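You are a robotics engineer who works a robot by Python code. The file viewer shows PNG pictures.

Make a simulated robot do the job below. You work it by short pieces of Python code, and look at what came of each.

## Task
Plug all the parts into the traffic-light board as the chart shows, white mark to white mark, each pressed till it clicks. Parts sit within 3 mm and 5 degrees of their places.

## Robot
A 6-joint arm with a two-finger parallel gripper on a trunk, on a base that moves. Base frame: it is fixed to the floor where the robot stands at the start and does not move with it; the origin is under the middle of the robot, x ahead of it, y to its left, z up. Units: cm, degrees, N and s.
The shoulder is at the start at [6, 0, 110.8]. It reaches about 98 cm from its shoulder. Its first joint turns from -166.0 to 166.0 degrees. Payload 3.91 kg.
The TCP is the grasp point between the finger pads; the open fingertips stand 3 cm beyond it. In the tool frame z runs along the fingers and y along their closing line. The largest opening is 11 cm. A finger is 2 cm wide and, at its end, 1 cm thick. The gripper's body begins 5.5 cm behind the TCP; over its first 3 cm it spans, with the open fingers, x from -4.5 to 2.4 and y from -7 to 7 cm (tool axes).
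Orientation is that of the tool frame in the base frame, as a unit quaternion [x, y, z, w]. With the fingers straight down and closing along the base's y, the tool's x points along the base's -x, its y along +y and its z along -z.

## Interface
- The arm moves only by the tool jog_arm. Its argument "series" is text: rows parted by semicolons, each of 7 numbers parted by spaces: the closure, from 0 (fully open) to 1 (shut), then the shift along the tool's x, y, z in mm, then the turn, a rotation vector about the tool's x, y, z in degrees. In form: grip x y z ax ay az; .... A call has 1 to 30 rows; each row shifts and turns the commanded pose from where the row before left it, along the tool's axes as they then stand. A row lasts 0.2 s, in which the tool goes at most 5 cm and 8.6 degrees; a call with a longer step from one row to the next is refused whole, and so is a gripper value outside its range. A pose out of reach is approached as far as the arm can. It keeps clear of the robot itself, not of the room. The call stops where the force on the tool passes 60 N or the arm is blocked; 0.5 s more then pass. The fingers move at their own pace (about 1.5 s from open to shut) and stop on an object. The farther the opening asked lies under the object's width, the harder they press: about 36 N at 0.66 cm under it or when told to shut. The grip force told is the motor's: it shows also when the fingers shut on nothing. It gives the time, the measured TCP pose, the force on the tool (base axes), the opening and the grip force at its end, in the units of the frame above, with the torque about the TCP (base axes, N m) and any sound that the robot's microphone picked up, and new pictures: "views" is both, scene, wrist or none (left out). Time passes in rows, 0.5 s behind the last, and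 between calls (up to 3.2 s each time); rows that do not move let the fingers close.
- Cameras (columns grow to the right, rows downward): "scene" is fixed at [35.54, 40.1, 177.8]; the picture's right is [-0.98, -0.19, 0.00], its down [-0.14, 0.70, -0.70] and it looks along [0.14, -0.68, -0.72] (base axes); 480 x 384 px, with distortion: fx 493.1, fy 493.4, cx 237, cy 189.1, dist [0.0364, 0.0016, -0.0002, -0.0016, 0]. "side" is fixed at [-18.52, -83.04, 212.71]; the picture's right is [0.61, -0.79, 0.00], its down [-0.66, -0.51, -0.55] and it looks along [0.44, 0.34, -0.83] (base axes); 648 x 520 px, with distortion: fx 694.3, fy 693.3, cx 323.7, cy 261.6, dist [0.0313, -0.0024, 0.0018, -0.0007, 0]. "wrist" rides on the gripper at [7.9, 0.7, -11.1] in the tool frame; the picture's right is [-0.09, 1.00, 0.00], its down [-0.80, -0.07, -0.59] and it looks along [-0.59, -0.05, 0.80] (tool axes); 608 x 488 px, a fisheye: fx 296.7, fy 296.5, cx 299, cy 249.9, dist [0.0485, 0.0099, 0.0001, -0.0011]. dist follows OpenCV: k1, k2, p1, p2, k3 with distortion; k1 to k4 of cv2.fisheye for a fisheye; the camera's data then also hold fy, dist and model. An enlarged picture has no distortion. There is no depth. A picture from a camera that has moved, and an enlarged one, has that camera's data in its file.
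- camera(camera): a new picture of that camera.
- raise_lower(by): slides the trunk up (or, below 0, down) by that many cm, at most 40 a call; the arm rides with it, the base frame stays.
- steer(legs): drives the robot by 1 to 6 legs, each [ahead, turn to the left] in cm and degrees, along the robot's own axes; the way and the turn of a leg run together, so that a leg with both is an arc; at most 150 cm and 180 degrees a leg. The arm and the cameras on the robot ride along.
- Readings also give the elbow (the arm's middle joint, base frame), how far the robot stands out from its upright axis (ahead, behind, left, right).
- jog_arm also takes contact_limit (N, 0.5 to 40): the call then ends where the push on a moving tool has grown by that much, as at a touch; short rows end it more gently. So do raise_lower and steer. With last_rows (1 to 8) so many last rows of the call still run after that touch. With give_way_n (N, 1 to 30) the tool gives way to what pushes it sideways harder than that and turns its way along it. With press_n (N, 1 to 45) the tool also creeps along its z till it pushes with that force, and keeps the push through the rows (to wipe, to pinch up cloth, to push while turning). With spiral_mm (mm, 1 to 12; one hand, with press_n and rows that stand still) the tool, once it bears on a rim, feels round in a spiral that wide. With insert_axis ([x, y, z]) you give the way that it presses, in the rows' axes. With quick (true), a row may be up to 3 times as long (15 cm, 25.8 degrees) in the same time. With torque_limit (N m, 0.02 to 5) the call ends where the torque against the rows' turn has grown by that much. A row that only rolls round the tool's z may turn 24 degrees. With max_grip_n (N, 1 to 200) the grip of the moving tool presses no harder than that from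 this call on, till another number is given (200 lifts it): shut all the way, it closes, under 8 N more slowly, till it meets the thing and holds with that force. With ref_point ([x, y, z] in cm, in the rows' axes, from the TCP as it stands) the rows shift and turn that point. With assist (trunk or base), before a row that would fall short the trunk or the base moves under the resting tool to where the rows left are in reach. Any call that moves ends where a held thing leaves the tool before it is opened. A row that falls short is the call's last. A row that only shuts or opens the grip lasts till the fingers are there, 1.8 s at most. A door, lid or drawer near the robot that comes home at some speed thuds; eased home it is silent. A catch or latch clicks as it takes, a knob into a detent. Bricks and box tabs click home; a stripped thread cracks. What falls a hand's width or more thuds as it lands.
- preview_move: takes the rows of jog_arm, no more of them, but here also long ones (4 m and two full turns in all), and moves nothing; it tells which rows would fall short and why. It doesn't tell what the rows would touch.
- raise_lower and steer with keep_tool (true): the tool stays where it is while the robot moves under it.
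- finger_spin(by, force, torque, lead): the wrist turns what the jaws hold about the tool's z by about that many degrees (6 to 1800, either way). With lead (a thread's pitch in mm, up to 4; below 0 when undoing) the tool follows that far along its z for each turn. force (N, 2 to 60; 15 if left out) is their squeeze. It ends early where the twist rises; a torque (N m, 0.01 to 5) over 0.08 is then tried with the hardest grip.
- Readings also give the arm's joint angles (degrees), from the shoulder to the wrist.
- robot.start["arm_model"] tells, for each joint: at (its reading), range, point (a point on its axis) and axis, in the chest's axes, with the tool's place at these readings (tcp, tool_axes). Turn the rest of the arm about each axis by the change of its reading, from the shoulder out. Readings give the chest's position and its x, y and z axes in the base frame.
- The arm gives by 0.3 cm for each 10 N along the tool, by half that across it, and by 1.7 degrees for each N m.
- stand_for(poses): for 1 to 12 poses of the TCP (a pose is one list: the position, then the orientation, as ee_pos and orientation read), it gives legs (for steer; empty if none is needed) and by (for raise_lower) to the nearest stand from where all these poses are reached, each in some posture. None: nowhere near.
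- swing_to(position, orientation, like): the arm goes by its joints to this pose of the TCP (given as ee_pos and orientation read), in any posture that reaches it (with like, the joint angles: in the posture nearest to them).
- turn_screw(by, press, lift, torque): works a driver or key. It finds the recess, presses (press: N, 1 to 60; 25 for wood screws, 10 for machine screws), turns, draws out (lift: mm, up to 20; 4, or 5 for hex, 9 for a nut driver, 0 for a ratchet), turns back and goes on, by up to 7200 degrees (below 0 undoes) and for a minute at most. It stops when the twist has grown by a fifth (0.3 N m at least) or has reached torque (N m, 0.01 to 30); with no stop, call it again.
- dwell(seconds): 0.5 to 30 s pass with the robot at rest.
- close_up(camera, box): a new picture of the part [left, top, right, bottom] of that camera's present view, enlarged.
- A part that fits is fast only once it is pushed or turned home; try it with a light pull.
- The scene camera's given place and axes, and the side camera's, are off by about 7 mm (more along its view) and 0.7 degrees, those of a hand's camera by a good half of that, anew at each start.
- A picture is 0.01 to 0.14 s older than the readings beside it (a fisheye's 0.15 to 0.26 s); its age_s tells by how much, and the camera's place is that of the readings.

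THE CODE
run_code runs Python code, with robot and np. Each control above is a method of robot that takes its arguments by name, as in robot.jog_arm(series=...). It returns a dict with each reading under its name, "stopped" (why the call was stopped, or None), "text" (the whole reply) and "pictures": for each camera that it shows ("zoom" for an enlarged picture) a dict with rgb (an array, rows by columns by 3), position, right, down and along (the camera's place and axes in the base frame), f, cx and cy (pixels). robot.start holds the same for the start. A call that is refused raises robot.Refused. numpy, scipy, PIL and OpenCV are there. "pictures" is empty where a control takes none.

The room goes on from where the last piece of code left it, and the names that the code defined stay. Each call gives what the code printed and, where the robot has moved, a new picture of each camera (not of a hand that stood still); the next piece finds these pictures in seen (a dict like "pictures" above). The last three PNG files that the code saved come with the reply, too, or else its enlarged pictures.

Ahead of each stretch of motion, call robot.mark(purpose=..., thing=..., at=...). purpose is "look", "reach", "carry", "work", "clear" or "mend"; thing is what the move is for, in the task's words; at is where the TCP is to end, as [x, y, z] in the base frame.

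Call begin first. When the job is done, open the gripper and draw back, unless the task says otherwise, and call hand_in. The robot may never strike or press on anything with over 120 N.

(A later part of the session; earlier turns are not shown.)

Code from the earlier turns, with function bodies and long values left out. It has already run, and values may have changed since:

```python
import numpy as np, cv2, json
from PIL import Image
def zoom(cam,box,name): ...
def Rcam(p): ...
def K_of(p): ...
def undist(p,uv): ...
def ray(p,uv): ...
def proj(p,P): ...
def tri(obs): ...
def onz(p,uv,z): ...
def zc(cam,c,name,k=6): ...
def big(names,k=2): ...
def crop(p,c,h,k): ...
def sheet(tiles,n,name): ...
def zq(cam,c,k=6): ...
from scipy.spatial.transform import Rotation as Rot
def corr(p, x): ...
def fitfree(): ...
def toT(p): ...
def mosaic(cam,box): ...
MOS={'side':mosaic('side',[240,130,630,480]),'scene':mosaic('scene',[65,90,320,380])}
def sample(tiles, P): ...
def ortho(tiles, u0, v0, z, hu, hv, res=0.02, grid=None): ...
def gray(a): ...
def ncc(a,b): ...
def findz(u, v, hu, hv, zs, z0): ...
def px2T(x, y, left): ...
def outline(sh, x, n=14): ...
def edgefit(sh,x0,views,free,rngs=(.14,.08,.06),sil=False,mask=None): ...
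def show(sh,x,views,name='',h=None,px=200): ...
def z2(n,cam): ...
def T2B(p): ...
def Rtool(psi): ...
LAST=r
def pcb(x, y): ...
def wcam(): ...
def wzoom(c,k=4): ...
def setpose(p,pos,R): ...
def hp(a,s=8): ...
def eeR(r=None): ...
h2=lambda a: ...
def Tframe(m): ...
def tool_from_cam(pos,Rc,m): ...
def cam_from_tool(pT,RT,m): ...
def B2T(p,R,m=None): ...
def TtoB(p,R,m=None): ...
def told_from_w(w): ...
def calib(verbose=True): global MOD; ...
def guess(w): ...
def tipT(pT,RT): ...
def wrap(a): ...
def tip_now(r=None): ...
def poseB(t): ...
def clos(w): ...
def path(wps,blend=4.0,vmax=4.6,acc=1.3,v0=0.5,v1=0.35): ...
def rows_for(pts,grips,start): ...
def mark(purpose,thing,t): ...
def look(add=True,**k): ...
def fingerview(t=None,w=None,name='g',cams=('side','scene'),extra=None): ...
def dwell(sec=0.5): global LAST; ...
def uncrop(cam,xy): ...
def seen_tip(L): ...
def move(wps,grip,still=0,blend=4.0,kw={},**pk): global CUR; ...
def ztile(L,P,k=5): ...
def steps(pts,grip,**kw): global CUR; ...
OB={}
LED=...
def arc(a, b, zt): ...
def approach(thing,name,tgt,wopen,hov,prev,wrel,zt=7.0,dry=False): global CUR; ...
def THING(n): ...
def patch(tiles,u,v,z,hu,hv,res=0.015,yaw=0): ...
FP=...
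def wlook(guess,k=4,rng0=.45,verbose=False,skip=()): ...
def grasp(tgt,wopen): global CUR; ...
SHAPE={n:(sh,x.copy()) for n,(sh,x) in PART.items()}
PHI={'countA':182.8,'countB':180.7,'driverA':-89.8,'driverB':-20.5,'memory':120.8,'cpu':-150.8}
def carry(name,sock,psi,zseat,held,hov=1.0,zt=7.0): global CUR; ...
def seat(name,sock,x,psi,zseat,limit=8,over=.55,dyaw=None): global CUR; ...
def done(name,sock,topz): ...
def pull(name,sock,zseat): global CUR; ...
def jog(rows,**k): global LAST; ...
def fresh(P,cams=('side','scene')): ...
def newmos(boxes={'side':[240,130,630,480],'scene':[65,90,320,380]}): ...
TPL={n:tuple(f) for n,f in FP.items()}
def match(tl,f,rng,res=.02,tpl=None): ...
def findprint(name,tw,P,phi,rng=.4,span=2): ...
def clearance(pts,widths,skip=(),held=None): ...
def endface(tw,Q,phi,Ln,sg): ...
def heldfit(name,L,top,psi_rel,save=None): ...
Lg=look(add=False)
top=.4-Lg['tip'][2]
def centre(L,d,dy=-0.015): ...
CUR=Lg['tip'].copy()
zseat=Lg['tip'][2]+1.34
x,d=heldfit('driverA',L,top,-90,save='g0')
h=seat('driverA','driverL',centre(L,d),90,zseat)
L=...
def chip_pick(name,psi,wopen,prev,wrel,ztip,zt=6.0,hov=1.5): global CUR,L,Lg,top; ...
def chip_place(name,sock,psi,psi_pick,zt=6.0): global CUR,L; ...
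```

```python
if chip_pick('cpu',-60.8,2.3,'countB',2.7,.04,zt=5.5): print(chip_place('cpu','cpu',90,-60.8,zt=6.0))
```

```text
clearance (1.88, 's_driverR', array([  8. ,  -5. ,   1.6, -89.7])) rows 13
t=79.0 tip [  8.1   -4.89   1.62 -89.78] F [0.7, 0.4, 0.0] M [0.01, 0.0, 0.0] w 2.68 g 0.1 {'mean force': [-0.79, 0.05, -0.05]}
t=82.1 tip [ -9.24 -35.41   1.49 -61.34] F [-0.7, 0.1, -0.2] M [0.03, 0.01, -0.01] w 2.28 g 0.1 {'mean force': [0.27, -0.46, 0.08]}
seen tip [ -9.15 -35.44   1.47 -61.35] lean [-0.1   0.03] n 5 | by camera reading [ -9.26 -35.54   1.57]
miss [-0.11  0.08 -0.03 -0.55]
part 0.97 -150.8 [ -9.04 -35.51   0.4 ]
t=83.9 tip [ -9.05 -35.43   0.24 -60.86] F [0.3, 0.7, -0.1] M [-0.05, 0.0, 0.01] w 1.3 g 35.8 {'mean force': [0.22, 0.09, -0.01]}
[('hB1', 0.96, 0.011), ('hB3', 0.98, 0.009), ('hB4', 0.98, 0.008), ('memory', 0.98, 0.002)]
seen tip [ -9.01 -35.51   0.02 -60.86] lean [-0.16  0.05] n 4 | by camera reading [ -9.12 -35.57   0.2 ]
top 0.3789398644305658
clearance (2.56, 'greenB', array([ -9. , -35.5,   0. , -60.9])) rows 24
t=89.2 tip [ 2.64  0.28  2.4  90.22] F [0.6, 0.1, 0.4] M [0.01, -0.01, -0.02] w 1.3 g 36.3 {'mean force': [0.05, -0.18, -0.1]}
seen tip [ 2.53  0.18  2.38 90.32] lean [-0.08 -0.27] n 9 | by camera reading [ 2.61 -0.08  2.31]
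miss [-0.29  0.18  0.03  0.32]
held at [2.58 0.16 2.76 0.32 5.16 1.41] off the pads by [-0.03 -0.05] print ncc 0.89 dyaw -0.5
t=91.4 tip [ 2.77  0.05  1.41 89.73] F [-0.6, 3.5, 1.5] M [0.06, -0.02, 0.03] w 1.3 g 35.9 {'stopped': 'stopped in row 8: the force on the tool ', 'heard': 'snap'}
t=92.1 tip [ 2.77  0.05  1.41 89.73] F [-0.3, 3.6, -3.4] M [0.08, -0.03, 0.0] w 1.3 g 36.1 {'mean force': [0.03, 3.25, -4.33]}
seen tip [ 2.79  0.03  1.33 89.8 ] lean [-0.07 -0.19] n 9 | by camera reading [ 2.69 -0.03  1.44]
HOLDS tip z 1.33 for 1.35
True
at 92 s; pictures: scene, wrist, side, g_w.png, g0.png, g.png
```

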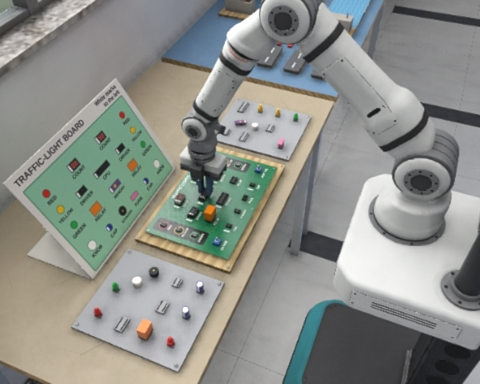

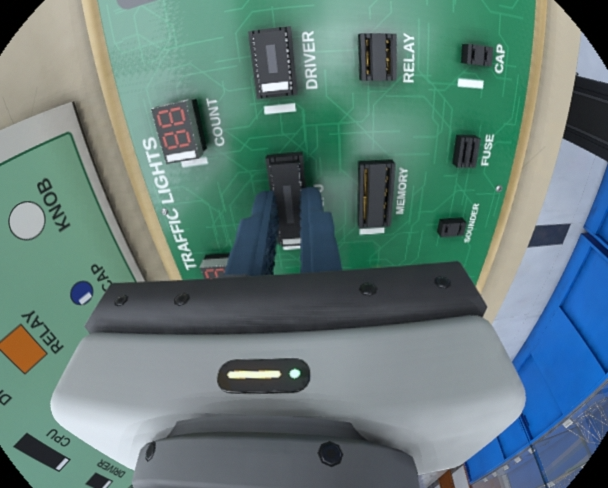

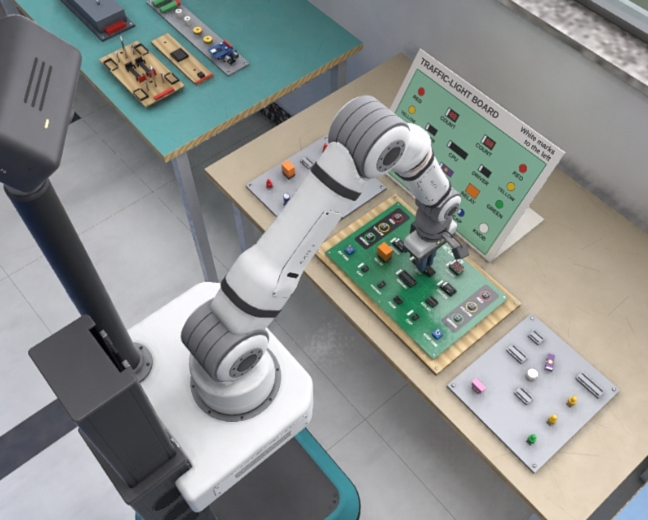

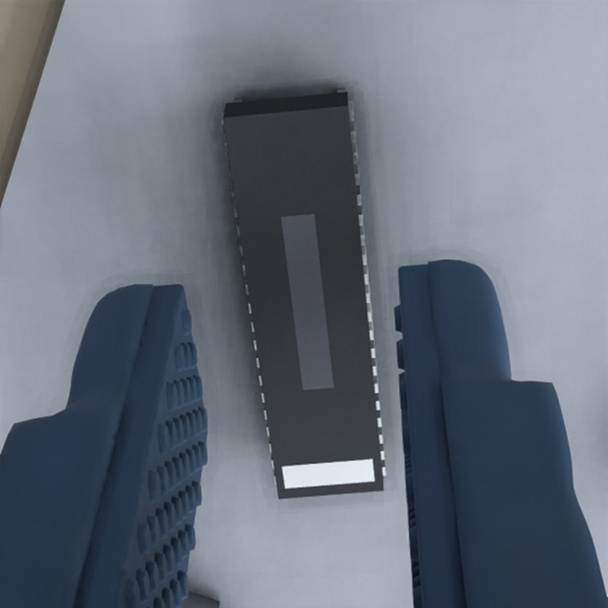

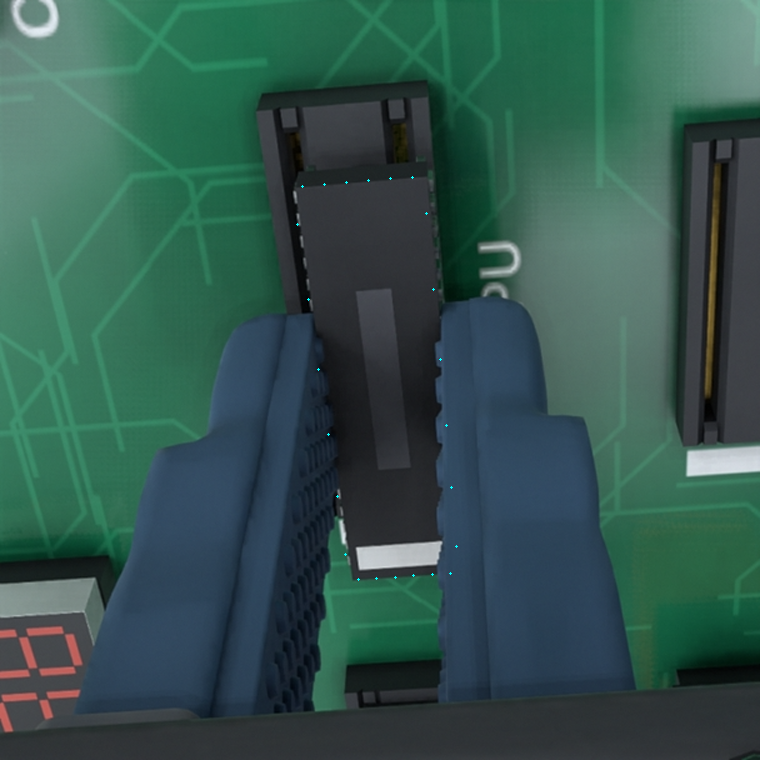

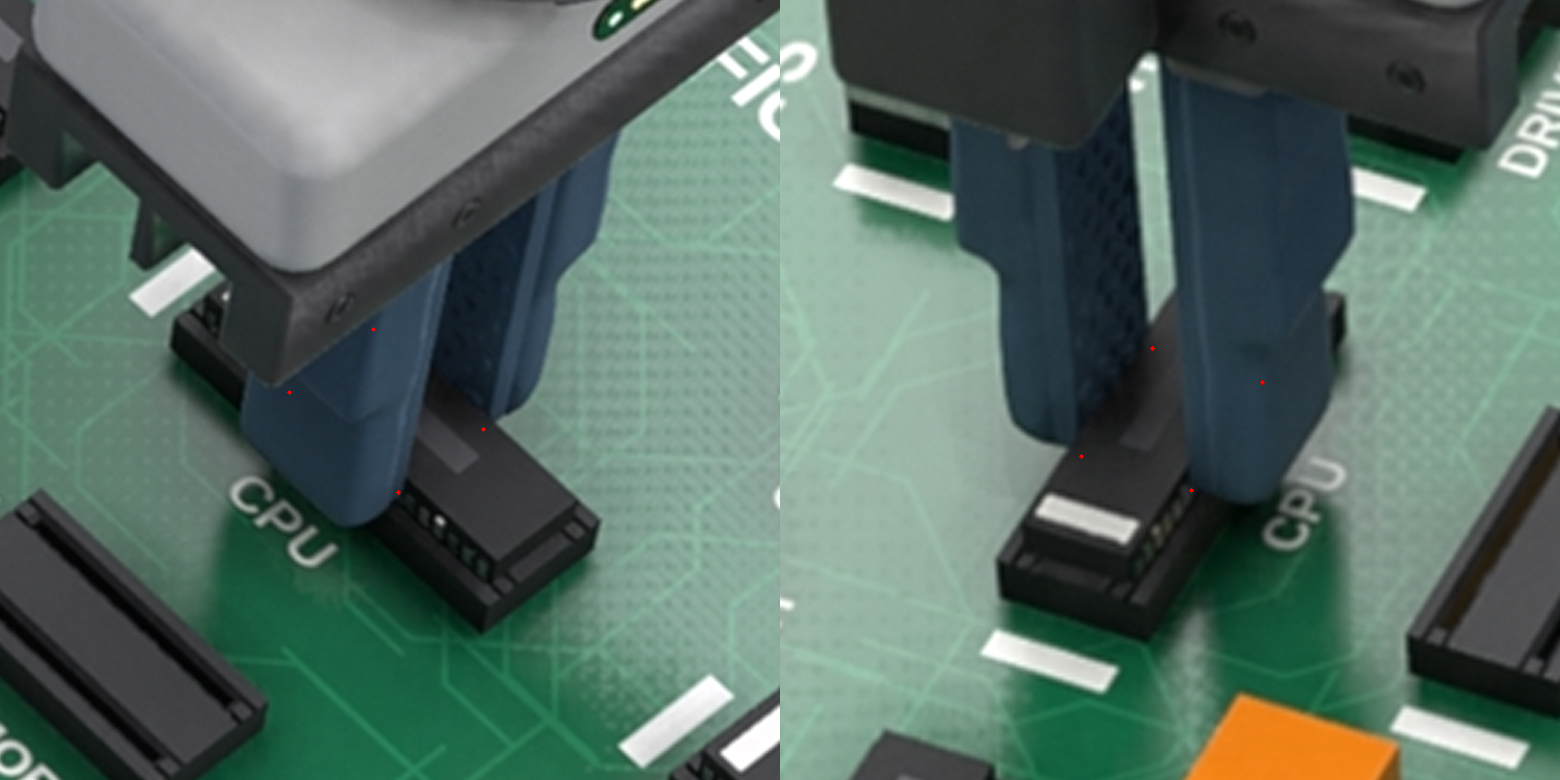

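```python
if chip_pick('memory',30.8,2.3,'cpu',2.3,.04,zt=5.5): print(chip_place('memory','memory',-90,30.8,zt=6.0))
```

```text
clearance (1.84, 's_memory', array([ 2.8,  0. ,  1.4, 89.8])) rows 13
t=93.3 tip [ 2.78  0.05  1.37 89.73] F [-0.3, 0.1, -1.7] M [-0.01, 0.01, -0.07] w 2.27 g 0.0 {'mean force': [-0.41, 0.16, 0.44]}
t=96.4 tip [  6.55 -33.09   1.63  31.15] F [-0.4, 0.1, -0.9] M [0.01, 0.04, 0.0] w 2.27 g 0.1 {'mean force': [-0.02, 0.11, -0.55]}
seen tip [  6.69 -33.08   1.48  31.13] lean [-0.06  0.11] n 10 | by camera reading [  6.6  -33.17   1.6 ]
miss [ 0.17 -0.02 -0.02  0.33]
part 0.98 121.3 [  6.51 -33.06   0.4 ]
t=98.0 tip [  6.49 -33.     0.15  30.57] F [0.5, -0.1, 0.0] M [0.0, -0.05, 0.03] w 1.3 g 36.4 {'mean force': [0.03, -0.15, -0.24]}
seen tip [  6.52 -33.07   0.03  30.68] lean [-0.02  0.05] n 7 | by camera reading [  6.52 -33.16   0.15]
top 0.36560661294354413
clearance (2.2, 'knobB', array([  6.5, -33.1,   1.4,  30.6])) rows 20
t=102.5 tip [ -2.19   0.03   2.49 -90.11] F [-0.3, 0.6, -0.7] M [0.0, 0.0, -0.05] w 1.3 g 35.9 {'mean force': [0.49, -0.41, -0.41]}
seen tip [ -2.17  -0.1    2.37 -90.1 ] lean [-0.3 -0. ] n 10 | by camera reading [-2.35 -0.03  2.46]
miss [-0.  -0.1  0.  -0.1]
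held at [-2.17 -0.11  2.73 -0.1   3.63  1.41] off the pads by [ 0.01 -0.  ] print ncc 0.88 dyaw -0.5
t=104.7 tip [ -2.19   0.12   1.3  -90.11] F [-0.9, 0.1, 1.7] M [-0.04, -0.04, 0.01] w 1.3 g 35.6 {'stopped': 'stopped in row 8: the force on the tool ', 'heard': 'snap'}
t=105.4 tip [ -2.19   0.12   1.3  -90.11] F [-1.1, 0.1, -4.7] M [-0.02, -0.08, 0.0] w 1.3 g 35.9 {'mean force': [-1.04, 0.4, -4.63]}
seen tip [ -2.18   0.01   1.35 -90.07] lean [-0.18 -0.  ] n 9 | by camera reading [-2.26 -0.06  1.31]
HOLDS tip z 1.35 for 1.36
True
at 105 s; pictures: scene, wrist, side, g_w.png, g0.png, g.png
```

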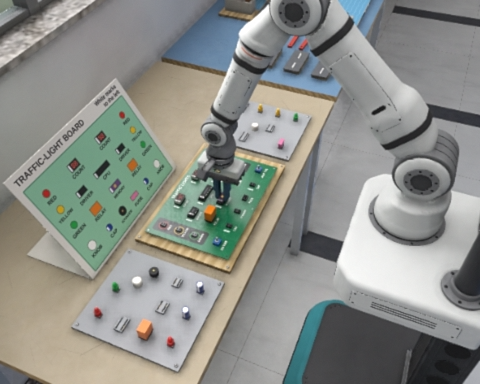

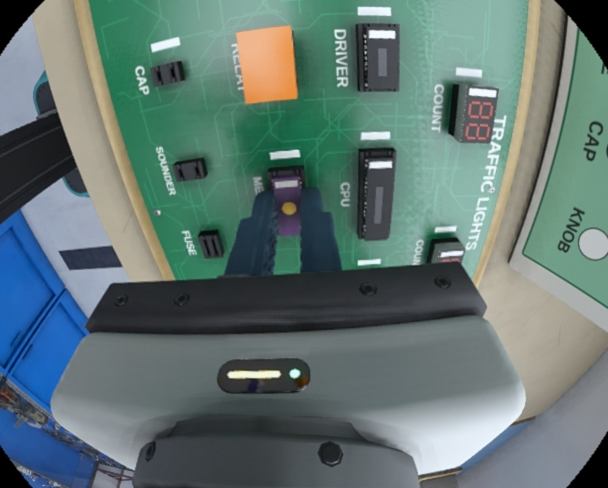

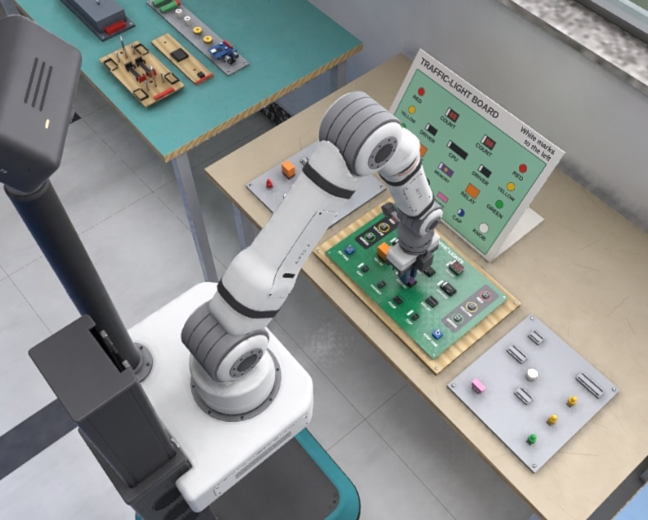

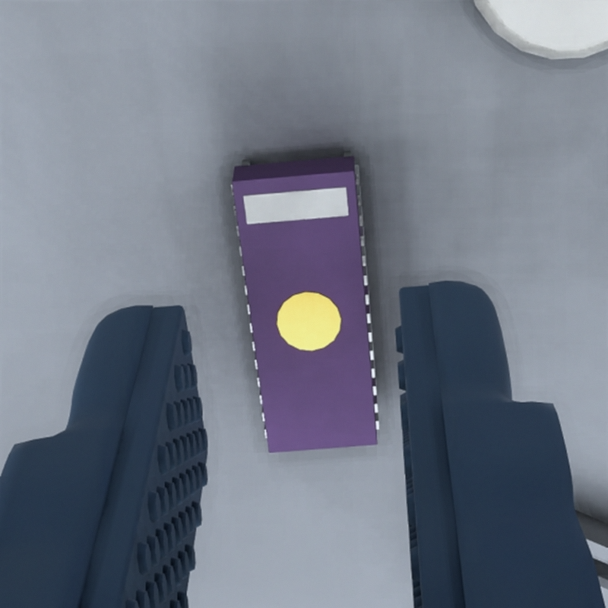

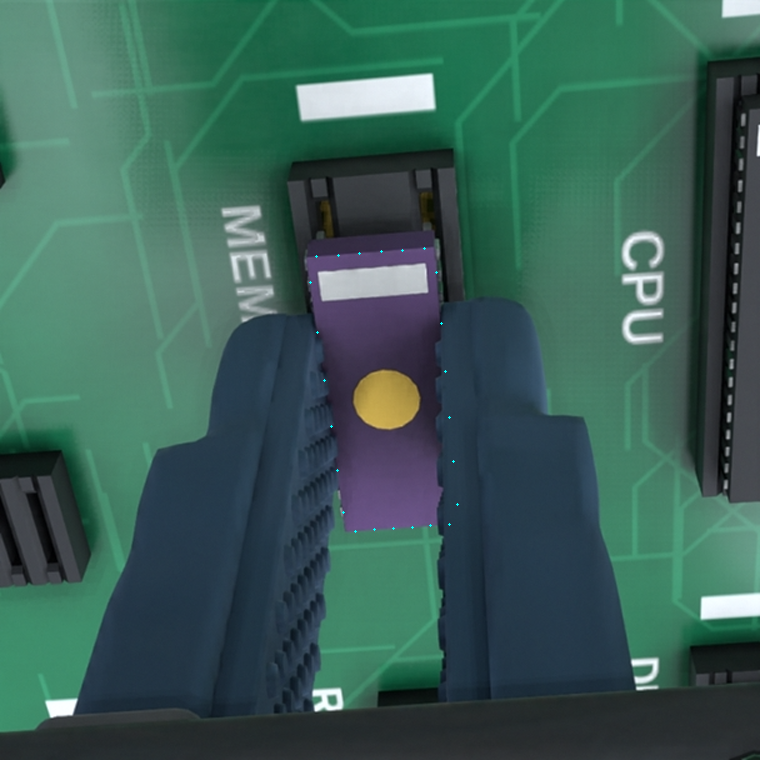

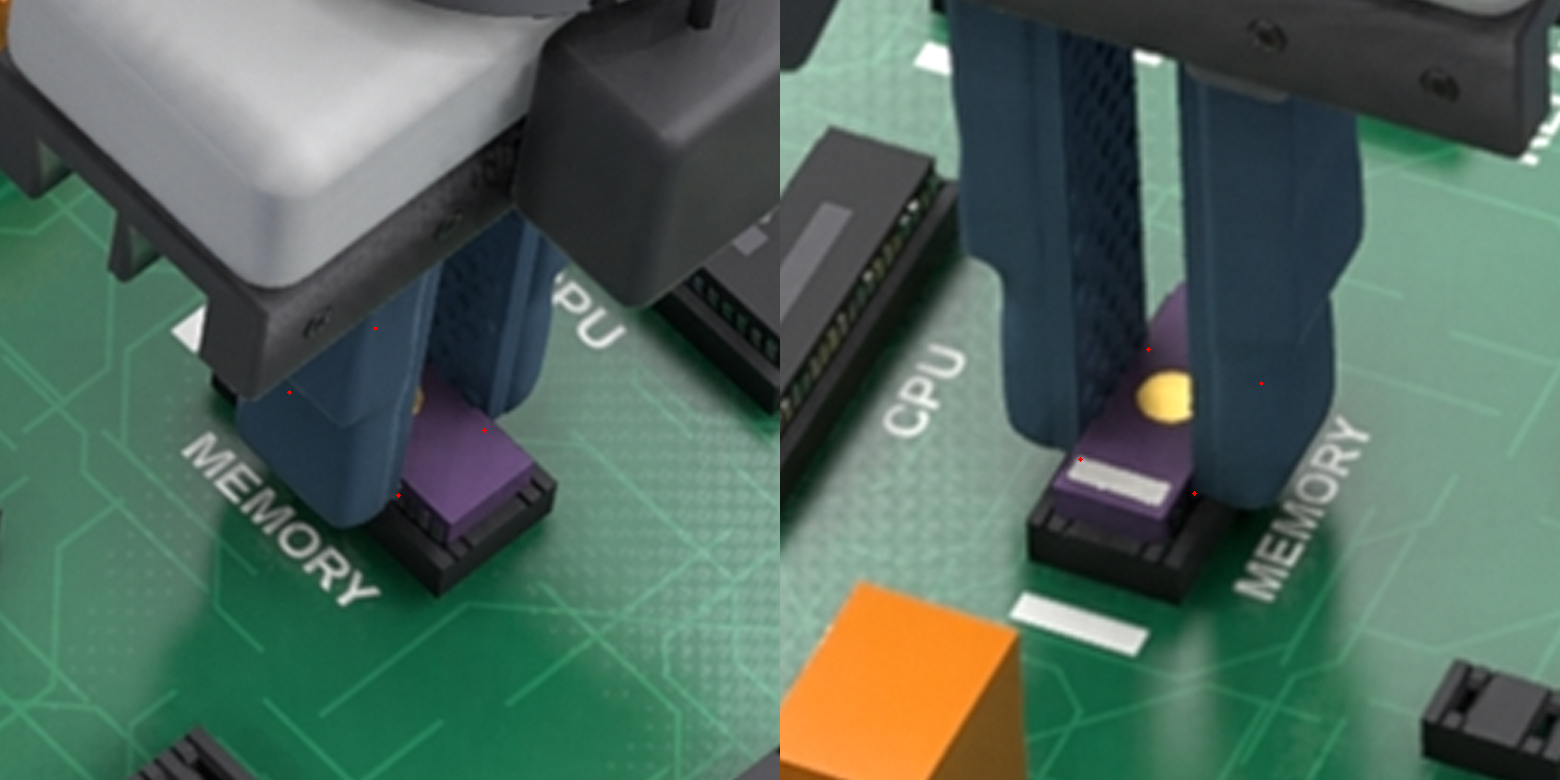

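```python
def elev(tl,u,v,z0=-1.2,z1=3.6,hw=1.6,res=.01):
    o=(tl[0] if isinstance(tl,list) else tl)['position'];d=np.array([u,v])-o[:2];d/=np.linalg.norm(d);n=np.array([d[1],-d[0]])
    Zs,S=np.meshgrid(np.arange(z1,z0,-res),np.arange(-hw,hw,res),indexing='ij')
    a=sample(tl,np.stack([u+S*n[0],v+S*n[1],Zs],-1)).clip(0,255).astype(np.uint8).copy()
    for z in np.arange(np.ceil(z0*2)/2,z1,.5):
        y=int(round((z1-z)/res));cv2.line(a,(0,y),(25,y),(255,0,0));cv2.putText(a,'%g'%z,(26,y+4),0,.4,(255,0,0));cv2.line(a,(a.shape[1]//2-3,y),(a.shape[1]//2+3,y),(0,255,255))
    k=(o[2]-1)/np.linalg.norm(np.array([u,v])-o[:2]);cv2.putText(a,'k=%.2f'%k,(200,14),0,.45,(255,0,0));return a
T=[elev(MOS['scene'],*p) for p in [(-8.98,-41.4),(3,-41.4),(1.41,-32.55),(-8.98,-27.42),(-6.965,-13.96),(8.99,41.38),(-8.98,27.41),(3,27.4),(5.31,31.1),(-6.965,13.96)]]
sheet(T,5,'o1')
```

```text
at 105 s; pictures: o1.png
```

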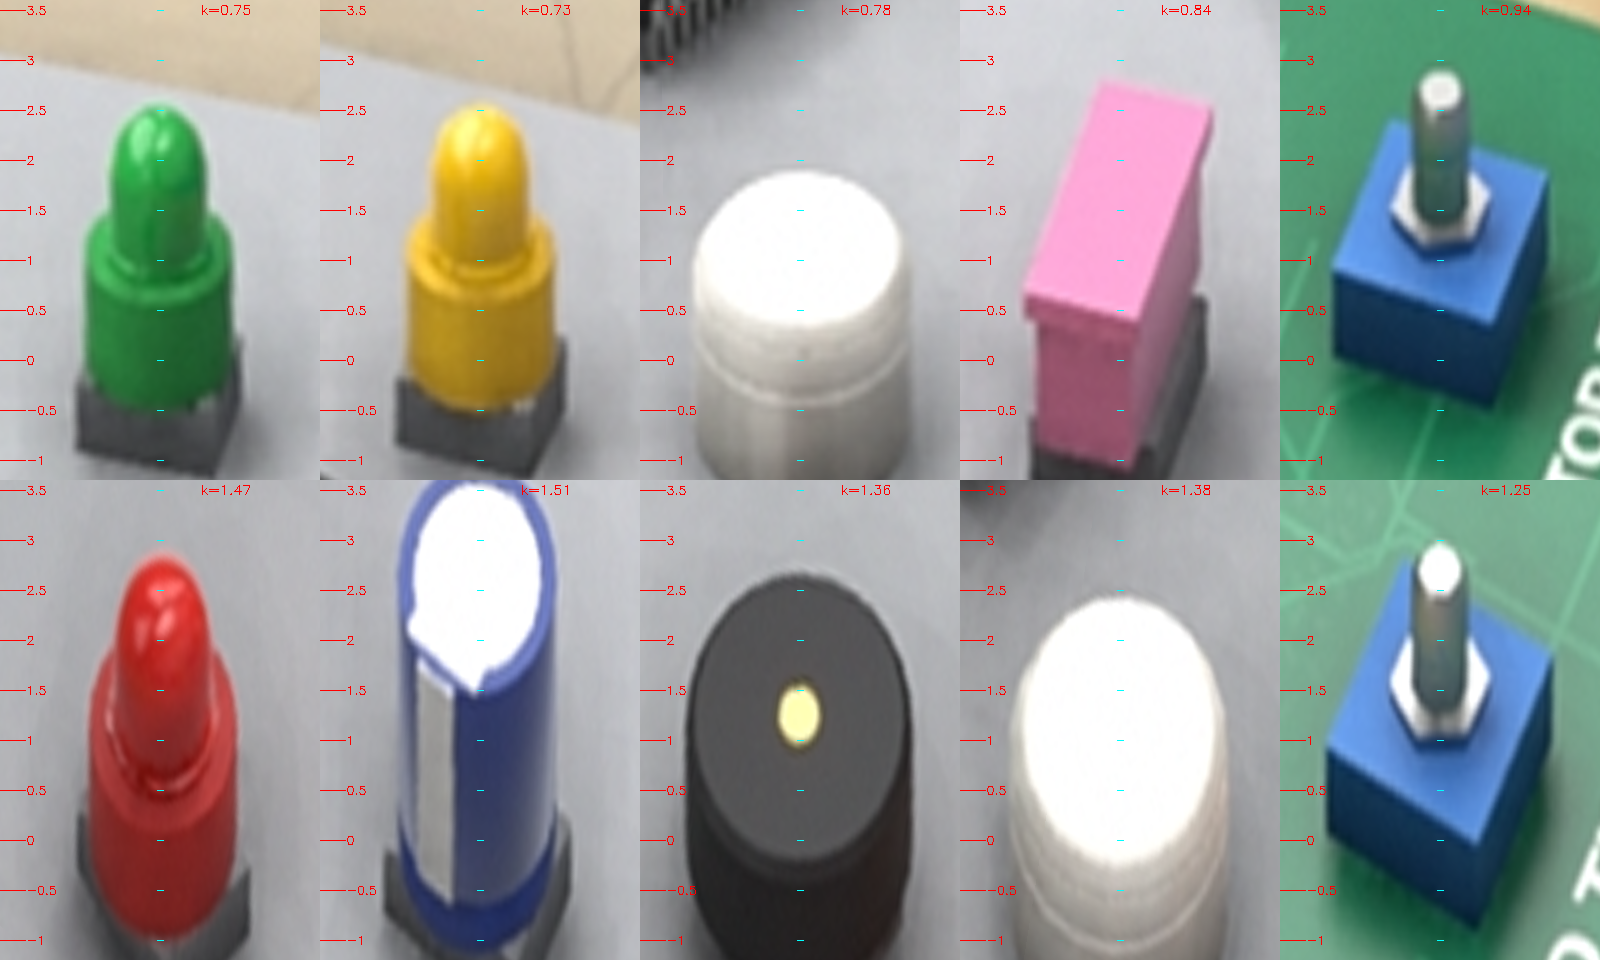

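```python
SHAPE['fuse']=('r',np.array([-8.98,-27.42,1.62,0,2.68,1.2]));SHAPE['relayA']=('r',np.array([-2.98,41.37,3.11,0,2.79,1.98]))
SHAPE['capA']=('c',np.array([-8.98,34.4,2.62,1.58]));SHAPE['capB']=('c',np.array([-8.98,27.41,2.62,1.58]));SHAPE['sounder']=('c',np.array([3.0,27.4,1.24,2.25]))
for n,(u,v) in LED.items(): SHAPE[n]=('c',np.array([u,v,2.45,1.48]));OB[n][2]=2.45
def ledfit(tw,P,dz=0,lateral=True):
    P=np.array(P[:2],float);o=tw['position']
    for it in range(2):
        d=P-o[:2];D=np.linalg.norm(d);d/=D;n=np.array([d[1],-d[0]]);res=.01
        Zs,S=np.meshgrid(np.arange(4.2,-2.4,-res)+dz,np.arange(-1.1,1.1,res),indexing='ij')
        a=sample(tw,np.stack([P[0]+S*n[0],P[1]+S*n[1],Zs],-1));mx=a.max(-1);m=((mx-a.min(-1))/(mx+1)>.45)&(a[...,2]<mx*.75)
        m=cv2.morphologyEx(m.astype(np.uint8),cv2.MORPH_CLOSE,np.ones((15,15),np.uint8));k_,lab=cv2.connectedComponents(m)
        if k_<2: return None,0
        ids=np.bincount(lab[200:450,80:140].ravel(),minlength=k_);ids[0]=0;m=lab==ids.argmax()
        rows=np.where(m[:,95:125].sum(1)>4)[0]
        if len(rows)<50: return None,0
        zt,zb=Zs[rows[0],0],Zs[rows[-1],0];kt=(o[2]-zt)/D;kb=(o[2]-zb)/D
        et=(zt-(1.97+dz+.48*np.hypot(1,kt)))/kt;eb=(zb-(.08+dz-.74*kb))/kb
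        sel=rows[(rows>rows[0]+30)&(rows<rows[0]+110)];lat=np.mean([(S[0,m[i]].min()+S[0,m[i]].max())/2 for i in sel])
        P=P+d*(et+eb)/2+n*lat*lateral
    return P,et-eb
def locate(name,L,P,psi_rel=0,held=False):
    sh,x0=SHAPE[name];x=x0.copy();x[:3]=P;tw=ztile(L,np.array(P)-[0,0,.8],4.5)
    if name in LED:
        Q,q=ledfit(tw,P,P[2]-2.45);good=Q is not None and abs(q)<.12
        if Q is not None: x[:2]=Q
    elif name in TPL:
        q,_,Q=findprint(name,tw,P,0,.35,0);good=q>.8
        if Q is not None: x[:3]=Q
    else:
        ax=Rot.from_euler('z',L['tip'][3],degrees=True).apply([1,0,0])
        x,q=edgefit(sh,x,[tw],[0,1,3] if sh=='r' else [0,1],rngs=(.2,.08,.05),mask=(lambda ti,P_,N:np.where(np.abs(N@ax)>.6,1,.3)) if held else None);good=q<.02
    a=tw['rgb'].copy()
    pts=outline(sh,x,6)[0] if name not in LED else np.r_[outline('c',x-[0,0,2.37,0],6)[0],outline('c',x-[0,0,1.28,0],6)[0]]
    for p_ in proj(tw,pts): cv2.circle(a,(int(round(p_[0])),int(round(p_[1]))),1,(0,255,255),-1)
    SHOTS.append(a);print('located',name,x,'q %.3f'%q,good);return x,good
def part_pick(name,psi,wopen,prev,wrel,ztip,zt=6.0,width=None):
    global CUR,Lg,top,L,DX,SHOTS
    SHOTS=[];x0=SHAPE[name][1];tgt=np.array([x0[0],x0[1],ztip,psi])
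    L=approach(THING(name),name,tgt,wopen,x0[2]+.6,prev,wrel,zt=zt)
    x,good=locate(name,L,x0[:3])
    if not good or np.linalg.norm(x[:2]-x0[:2])>.2: print('NOT WHERE EXPECTED');sheet(SHOTS,1,'g_w');return False
    return part_grasp(name,x,psi,wopen,ztip,width)
def part_grasp(name,x,psi,wopen,ztip,width):
    global CUR,Lg,top,DX
    x0=SHAPE[name][1];grasp([x[0],x[1],ztip,psi],wopen)
    Lg=look(add=False,skip=(name,));zt_=Lg['tip'][2] if len(Lg['C'])>=4 else (Lg['tip'][2]+ztip-.04)/2;top=x0[2]-zt_
    CUR=Lg['tip'].copy();CUR[2]=zt_
    x,good=locate(name,Lg,[*Lg['tip'][:2],Lg['tip'][2]+top],held=True);DX=Rot.from_euler('z',-CUR[3],degrees=True).apply([*(x[:2]-CUR[:2]),0]);print('top',top,'off the pads',DX[:2])
    sheet(SHOTS,2,'g_w');return good and abs(LAST['gripper_width']-(width-.1))<.17 and np.abs(DX).max()<.2
def part_place(name,sock,psi,zt=6.0,rise=1.15,press=True):
    global CUR,L
    zseat=CUR[2]+rise;sh,x0=SHAPE[name];r_=x0[3]/2 if sh=='c' else x0[4]/2;dyaw=Lg['tip'][3]-round(Lg['tip'][3]/90)*90 if sh=='c' else 0
    L=carry(name,sock,psi,zseat,(r_,LAST['gripper_width']/2,-.62-CUR[2]),hov=1.0,zt=zt)
    x,good=locate(name,L,[*L['tip'][:2],L['tip'][2]+top],held=True);d=Rot.from_euler('z',-CUR[3],degrees=True).apply([*(x[:2]-CUR[:2]),0]);print('off the pads now',d[:2]);sheet(SHOTS,3,'g_w')
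    if name not in LED and good:
        if abs(d[0]-DX[0])>.08: print('SLIPPED?');return False
    else: d=DX
    if not press: return zseat,d
    h=seat(name,sock,centre(L,d),psi+dyaw,zseat);ok=False
    if h: ok,L=pull(name,sock,zseat)
    fingerview(L['tip'] if h else None)
    if ok: done(name,sock,x0[2]+rise)
    return ok
r_=part_pick('fuse',-90,2.2,'memory',2.3,.35,zt=5.5,width=1.2);print(r_)
```

```text
clearance (1.89, 's_cpu', array([ -2.2,   0. ,   1.5, -90.1])) rows 11
t=106.4 tip [ -2.17   0.13   1.29 -90.11] F [-0.8, -0.4, -0.4] M [0.0, -0.03, -0.01] w 2.28 g 0.1 {'mean force': [-0.83, 0.52, -0.19]}
t=109.1 tip [ -8.76 -27.24   2.22 -89.94] F [-1.0, 0.0, -0.3] M [0.0, 0.0, 0.02] w 2.19 g 0.1 {'mean force': [0.7, 0.03, -0.03]}
seen tip [ -8.91 -27.42   2.27 -89.92] lean [-0.22 -0.02] n 5 | by camera reading [ -8.91 -27.48   2.33]
miss [ 0.07 -0.    0.05  0.08]
located fuse [ -8.97 -27.41   1.62  -0.41   2.68   1.2 ] q 0.004 True
t=111.1 tip [ -8.95 -27.29   0.38 -89.94] F [0.5, 0.2, 0.4] M [-0.01, -0.02, -0.01] w 1.08 g 35.9 {'mean force': [-0.49, -0.05, -0.09]}
[('TR_b', 0.78, 0.009), ('B_c', 0.92, 0.004), ('hB1', 0.96, 0.007), ('hB3', 0.98, 0.008)]
seen tip [ -8.94 -27.43   0.3  -89.9 ] lean [-0.19 -0.04] n 4 | by camera reading [ -9.03 -27.44   0.32]
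located fuse [ -9.02 -27.4    1.62  -1.33   2.68   1.2 ] q 0.006 True
top 1.3158982492782259 off the pads [-0.02 -0.08]
True
at 111 s; pictures: scene, wrist, side, g_w.png
```

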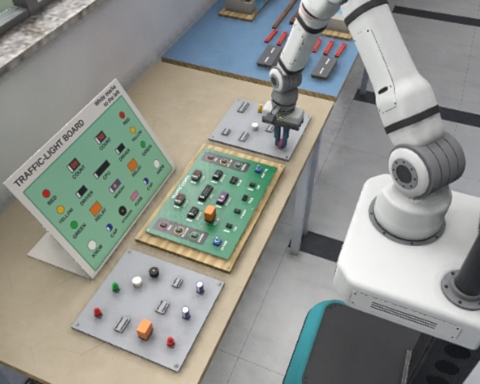

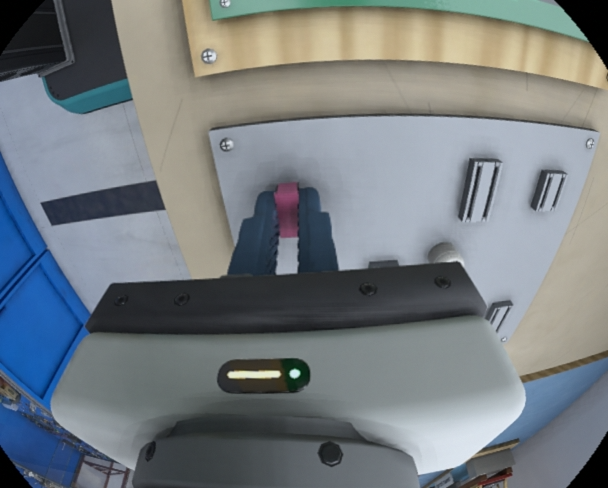

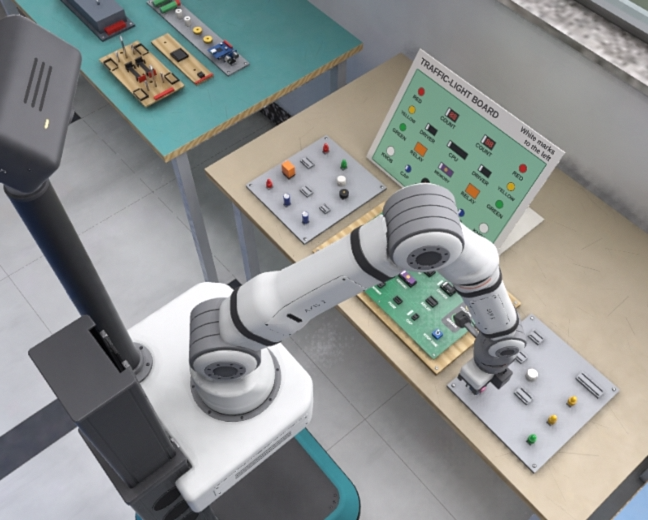

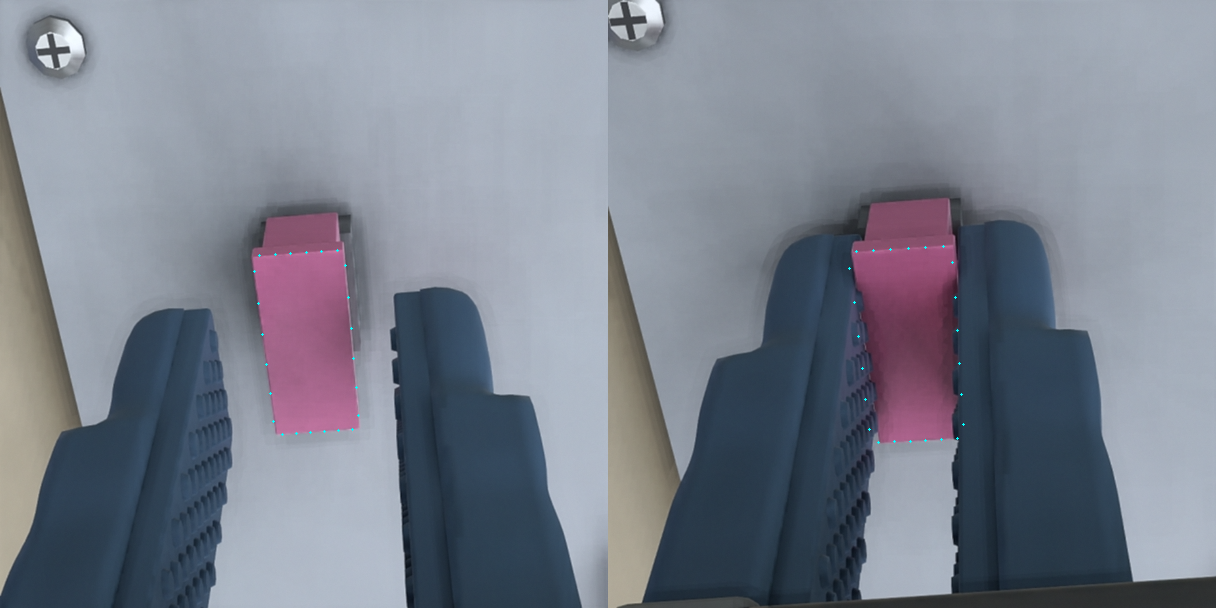

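```python
print(part_place('fuse','fuse',-90,zt=5.5))
```

```text
clearance (1.88, 's_knobR', array([ -8.1, -12. ,   5.5, -90. ])) rows 11
t=113.8 tip [ -7.61  -2.48   2.5  -89.94] F [-0.5, -0.1, -0.4] M [0.0, 0.03, -0.02] w 1.08 g 35.9 {'mean force': [0.04, 0.13, -0.42]}
seen tip [ -7.62  -2.47   2.53 -90.  ] lean [-0.19 -0.  ] n 8 | by camera reading [-7.76 -2.48  2.67]
miss [-0.08  0.12  0.07  0.  ]
located fuse [-7.7  -2.45  3.84 -1.54  2.68  1.2 ] q 0.007 True
off the pads now [-0.02 -0.08]
t=115.9 tip [ -7.58  -2.52   1.64 -89.94] F [-1.2, 2.8, 2.0] M [0.07, 0.13, -0.01] w 1.08 g 36.1 {'stopped': 'stopped in row 8: the force on the tool ', 'heard': 'snap'}
t=116.6 tip [ -7.51  -2.48   1.85 -90.11] F [-2.4, 0.8, 0.1] M [0.03, 0.11, -0.01] w 1.08 g 36.1 {'mean force': [-2.75, 1.32, -0.97], 'heard': 'pop'}
seen tip [ -7.54  -2.63   1.6  -89.99] lean [-0.46 -0.01] n 7 | by camera reading [-7.65 -2.7   1.75]
CHECK tip z 1.60 for 1.45
False
at 117 s; pictures: scene, wrist, side, g_w.png, g.png
```

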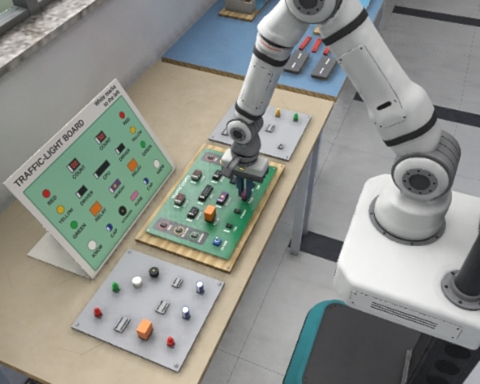

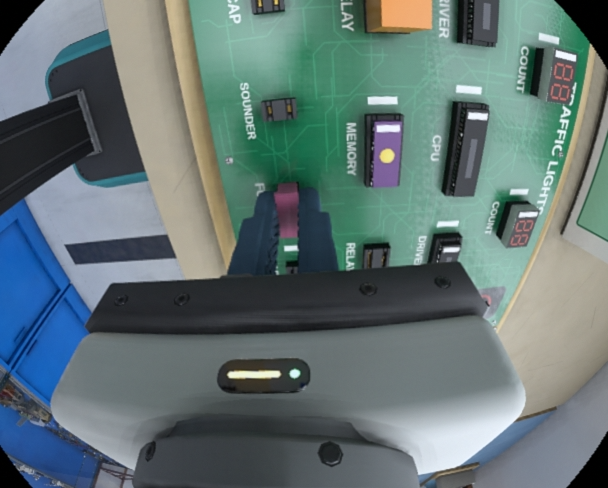

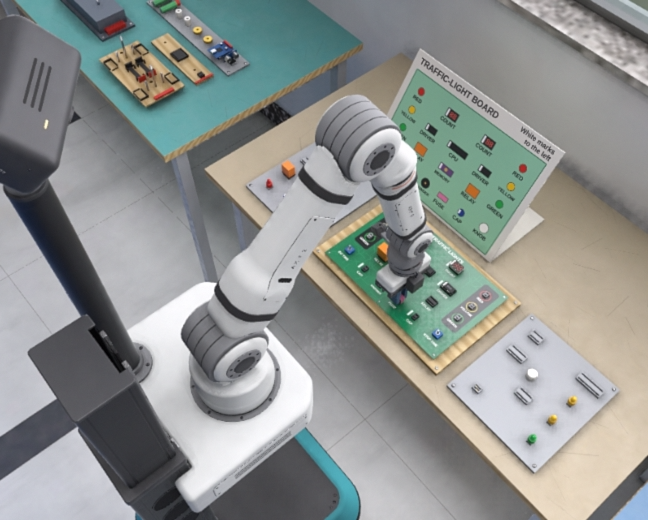

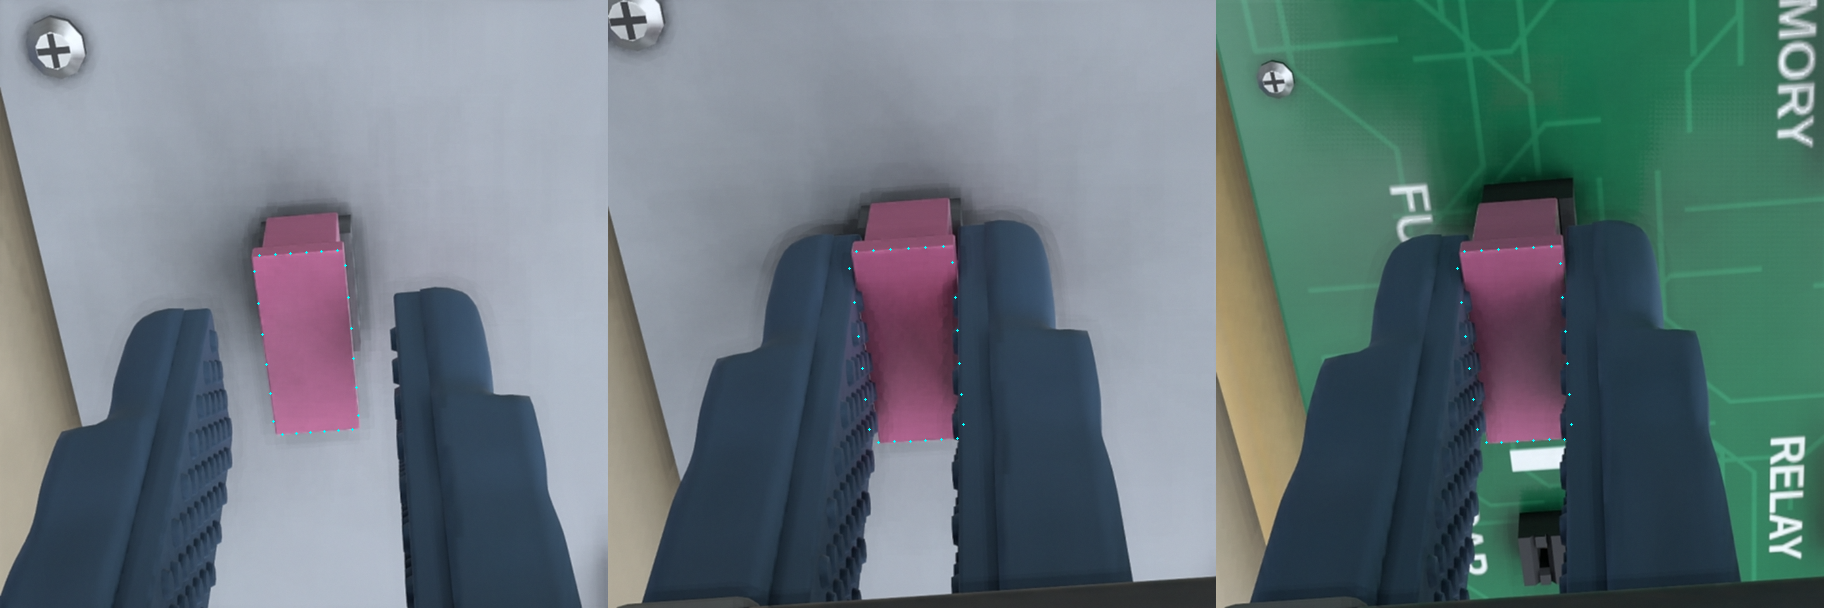

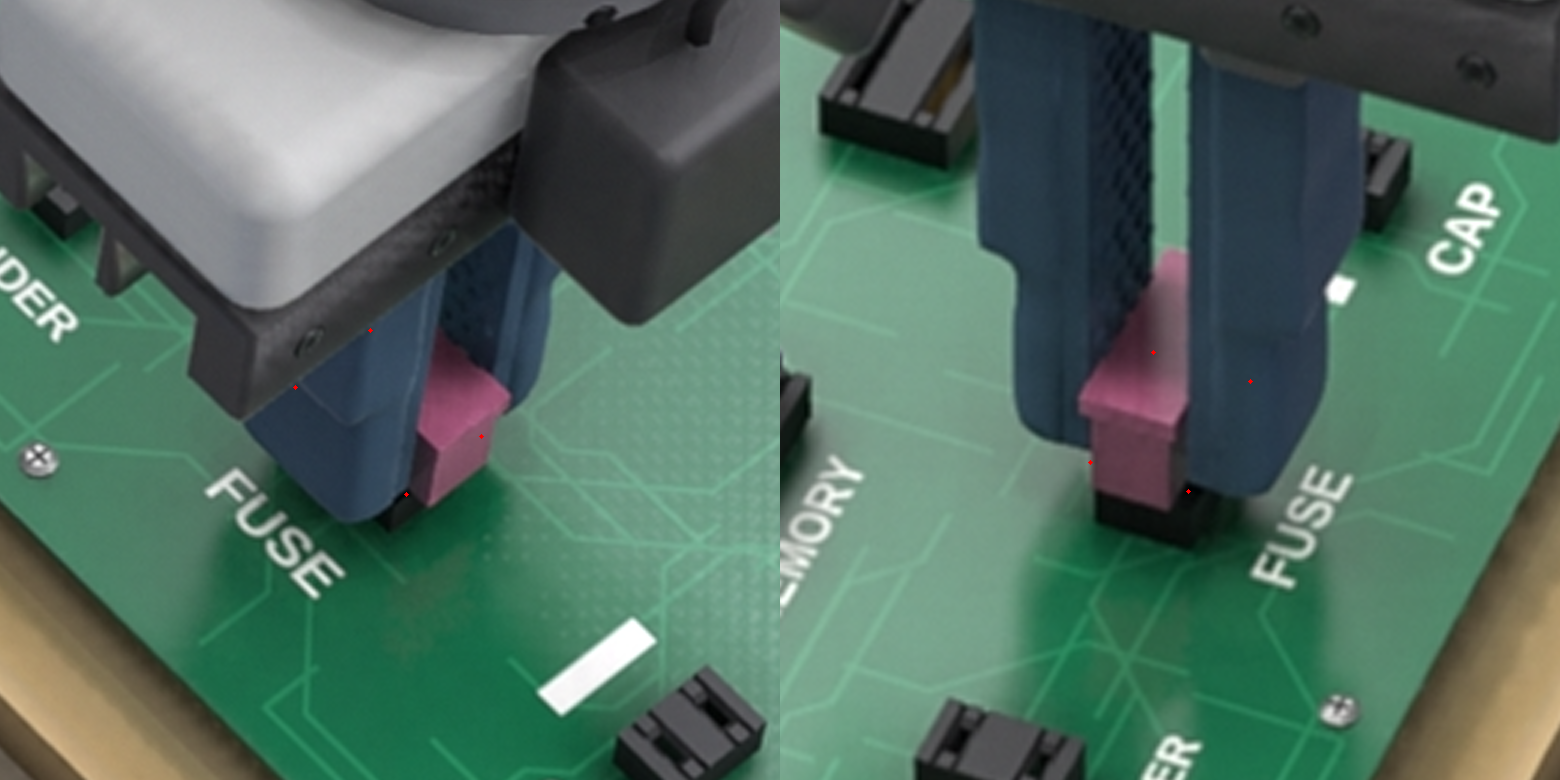

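```python
def pull(name,sock,zseat,want=1.7):
    global CUR
    f0=LAST['force'][2];dz=np.clip((f0+want)*.4,.3,3.5);z0=LAST['ee_pos'][2]
    r=jog('1 0 0 %.2f 0 0 0; 1 0 0 0 0 0 0; 1 0 0 0 0 0 0; 1 0 0 0 0 0 0'%-dz)
    L=look(skip=(name,),add=False);ok=r['mean force'][2]<-.7 and abs(L['tip'][2]-zseat)<.1 and not r.get('heard') and r['ee_pos'][2]-z0<.04
    print('HOLDS' if ok else 'CHECK','tip z %.2f for %.2f, rose %.2f of %.2f'%(L['tip'][2],zseat,r['ee_pos'][2]-z0,dz/10));CUR=L['tip']+[0,0,-r['mean force'][2]*.04,0];return ok,L
zseat=1.45;CUR=L['tip'].copy()
mark('mend','fuse',[-7.54,-2.6,zseat,-90])
move([[CUR[0]-.02,CUR[1]+.01,2.3,-90]],1.0,still=2,acc=.4,v0=.3,v1=.15)
L=look(skip=('fuse',),add=False);CUR=L['tip'].copy();SHOTS=[]
x,good=locate('fuse',L,[*L['tip'][:2],L['tip'][2]+top],held=True);d=Rot.from_euler('z',-CUR[3],degrees=True).apply([*(x[:2]-CUR[:2]),0]);print(d);sheet(SHOTS,1,'g_w')
h=seat('fuse','fuse',centre(L,d),-90,zseat)
if h: ok,L=pull('fuse','fuse',zseat)
fv=fingerview(L['tip'])
```

```text
t=117.5 tip [ -7.58  -2.59   2.41 -89.94] F [-0.4, -0.4, -0.7] M [-0.02, -0.02, 0.03] w 1.08 g 35.8 {'mean force': [-0.11, -0.04, -0.06]}
seen tip [ -7.46  -2.66   2.4  -90.01] lean [-0.13 -0.03] n 8 | by camera reading [-7.53 -2.76  2.54]
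located fuse [-7.55 -2.66  3.72 -3.61  2.68  1.2 ] q 0.011 True
[-0.   -0.09  0.  ]
t=119.6 tip [ -7.57  -2.52   1.42 -89.94] F [1.2, -0.1, 1.9] M [-0.02, 0.08, -0.01] w 1.08 g 36.0 {'stopped': 'stopped in row 8: the force on the tool ', 'heard': 'snap'}
t=120.5 tip [ -7.57  -2.52   1.42 -89.94] F [-0.9, -0.1, -2.6] M [0.02, 0.05, 0.0] w 1.08 g 36.3 {'mean force': [0.1, -0.32, -2.31]}
seen tip [ -7.57  -2.61   1.47 -90.  ] lean [-0.27 -0.03] n 7 | by camera reading [-7.65 -2.7   1.61]
HOLDS tip z 1.47 for 1.45, rose 0.00 of 0.14
at 121 s; pictures: scene, wrist, side, g_w.png, g.png
```

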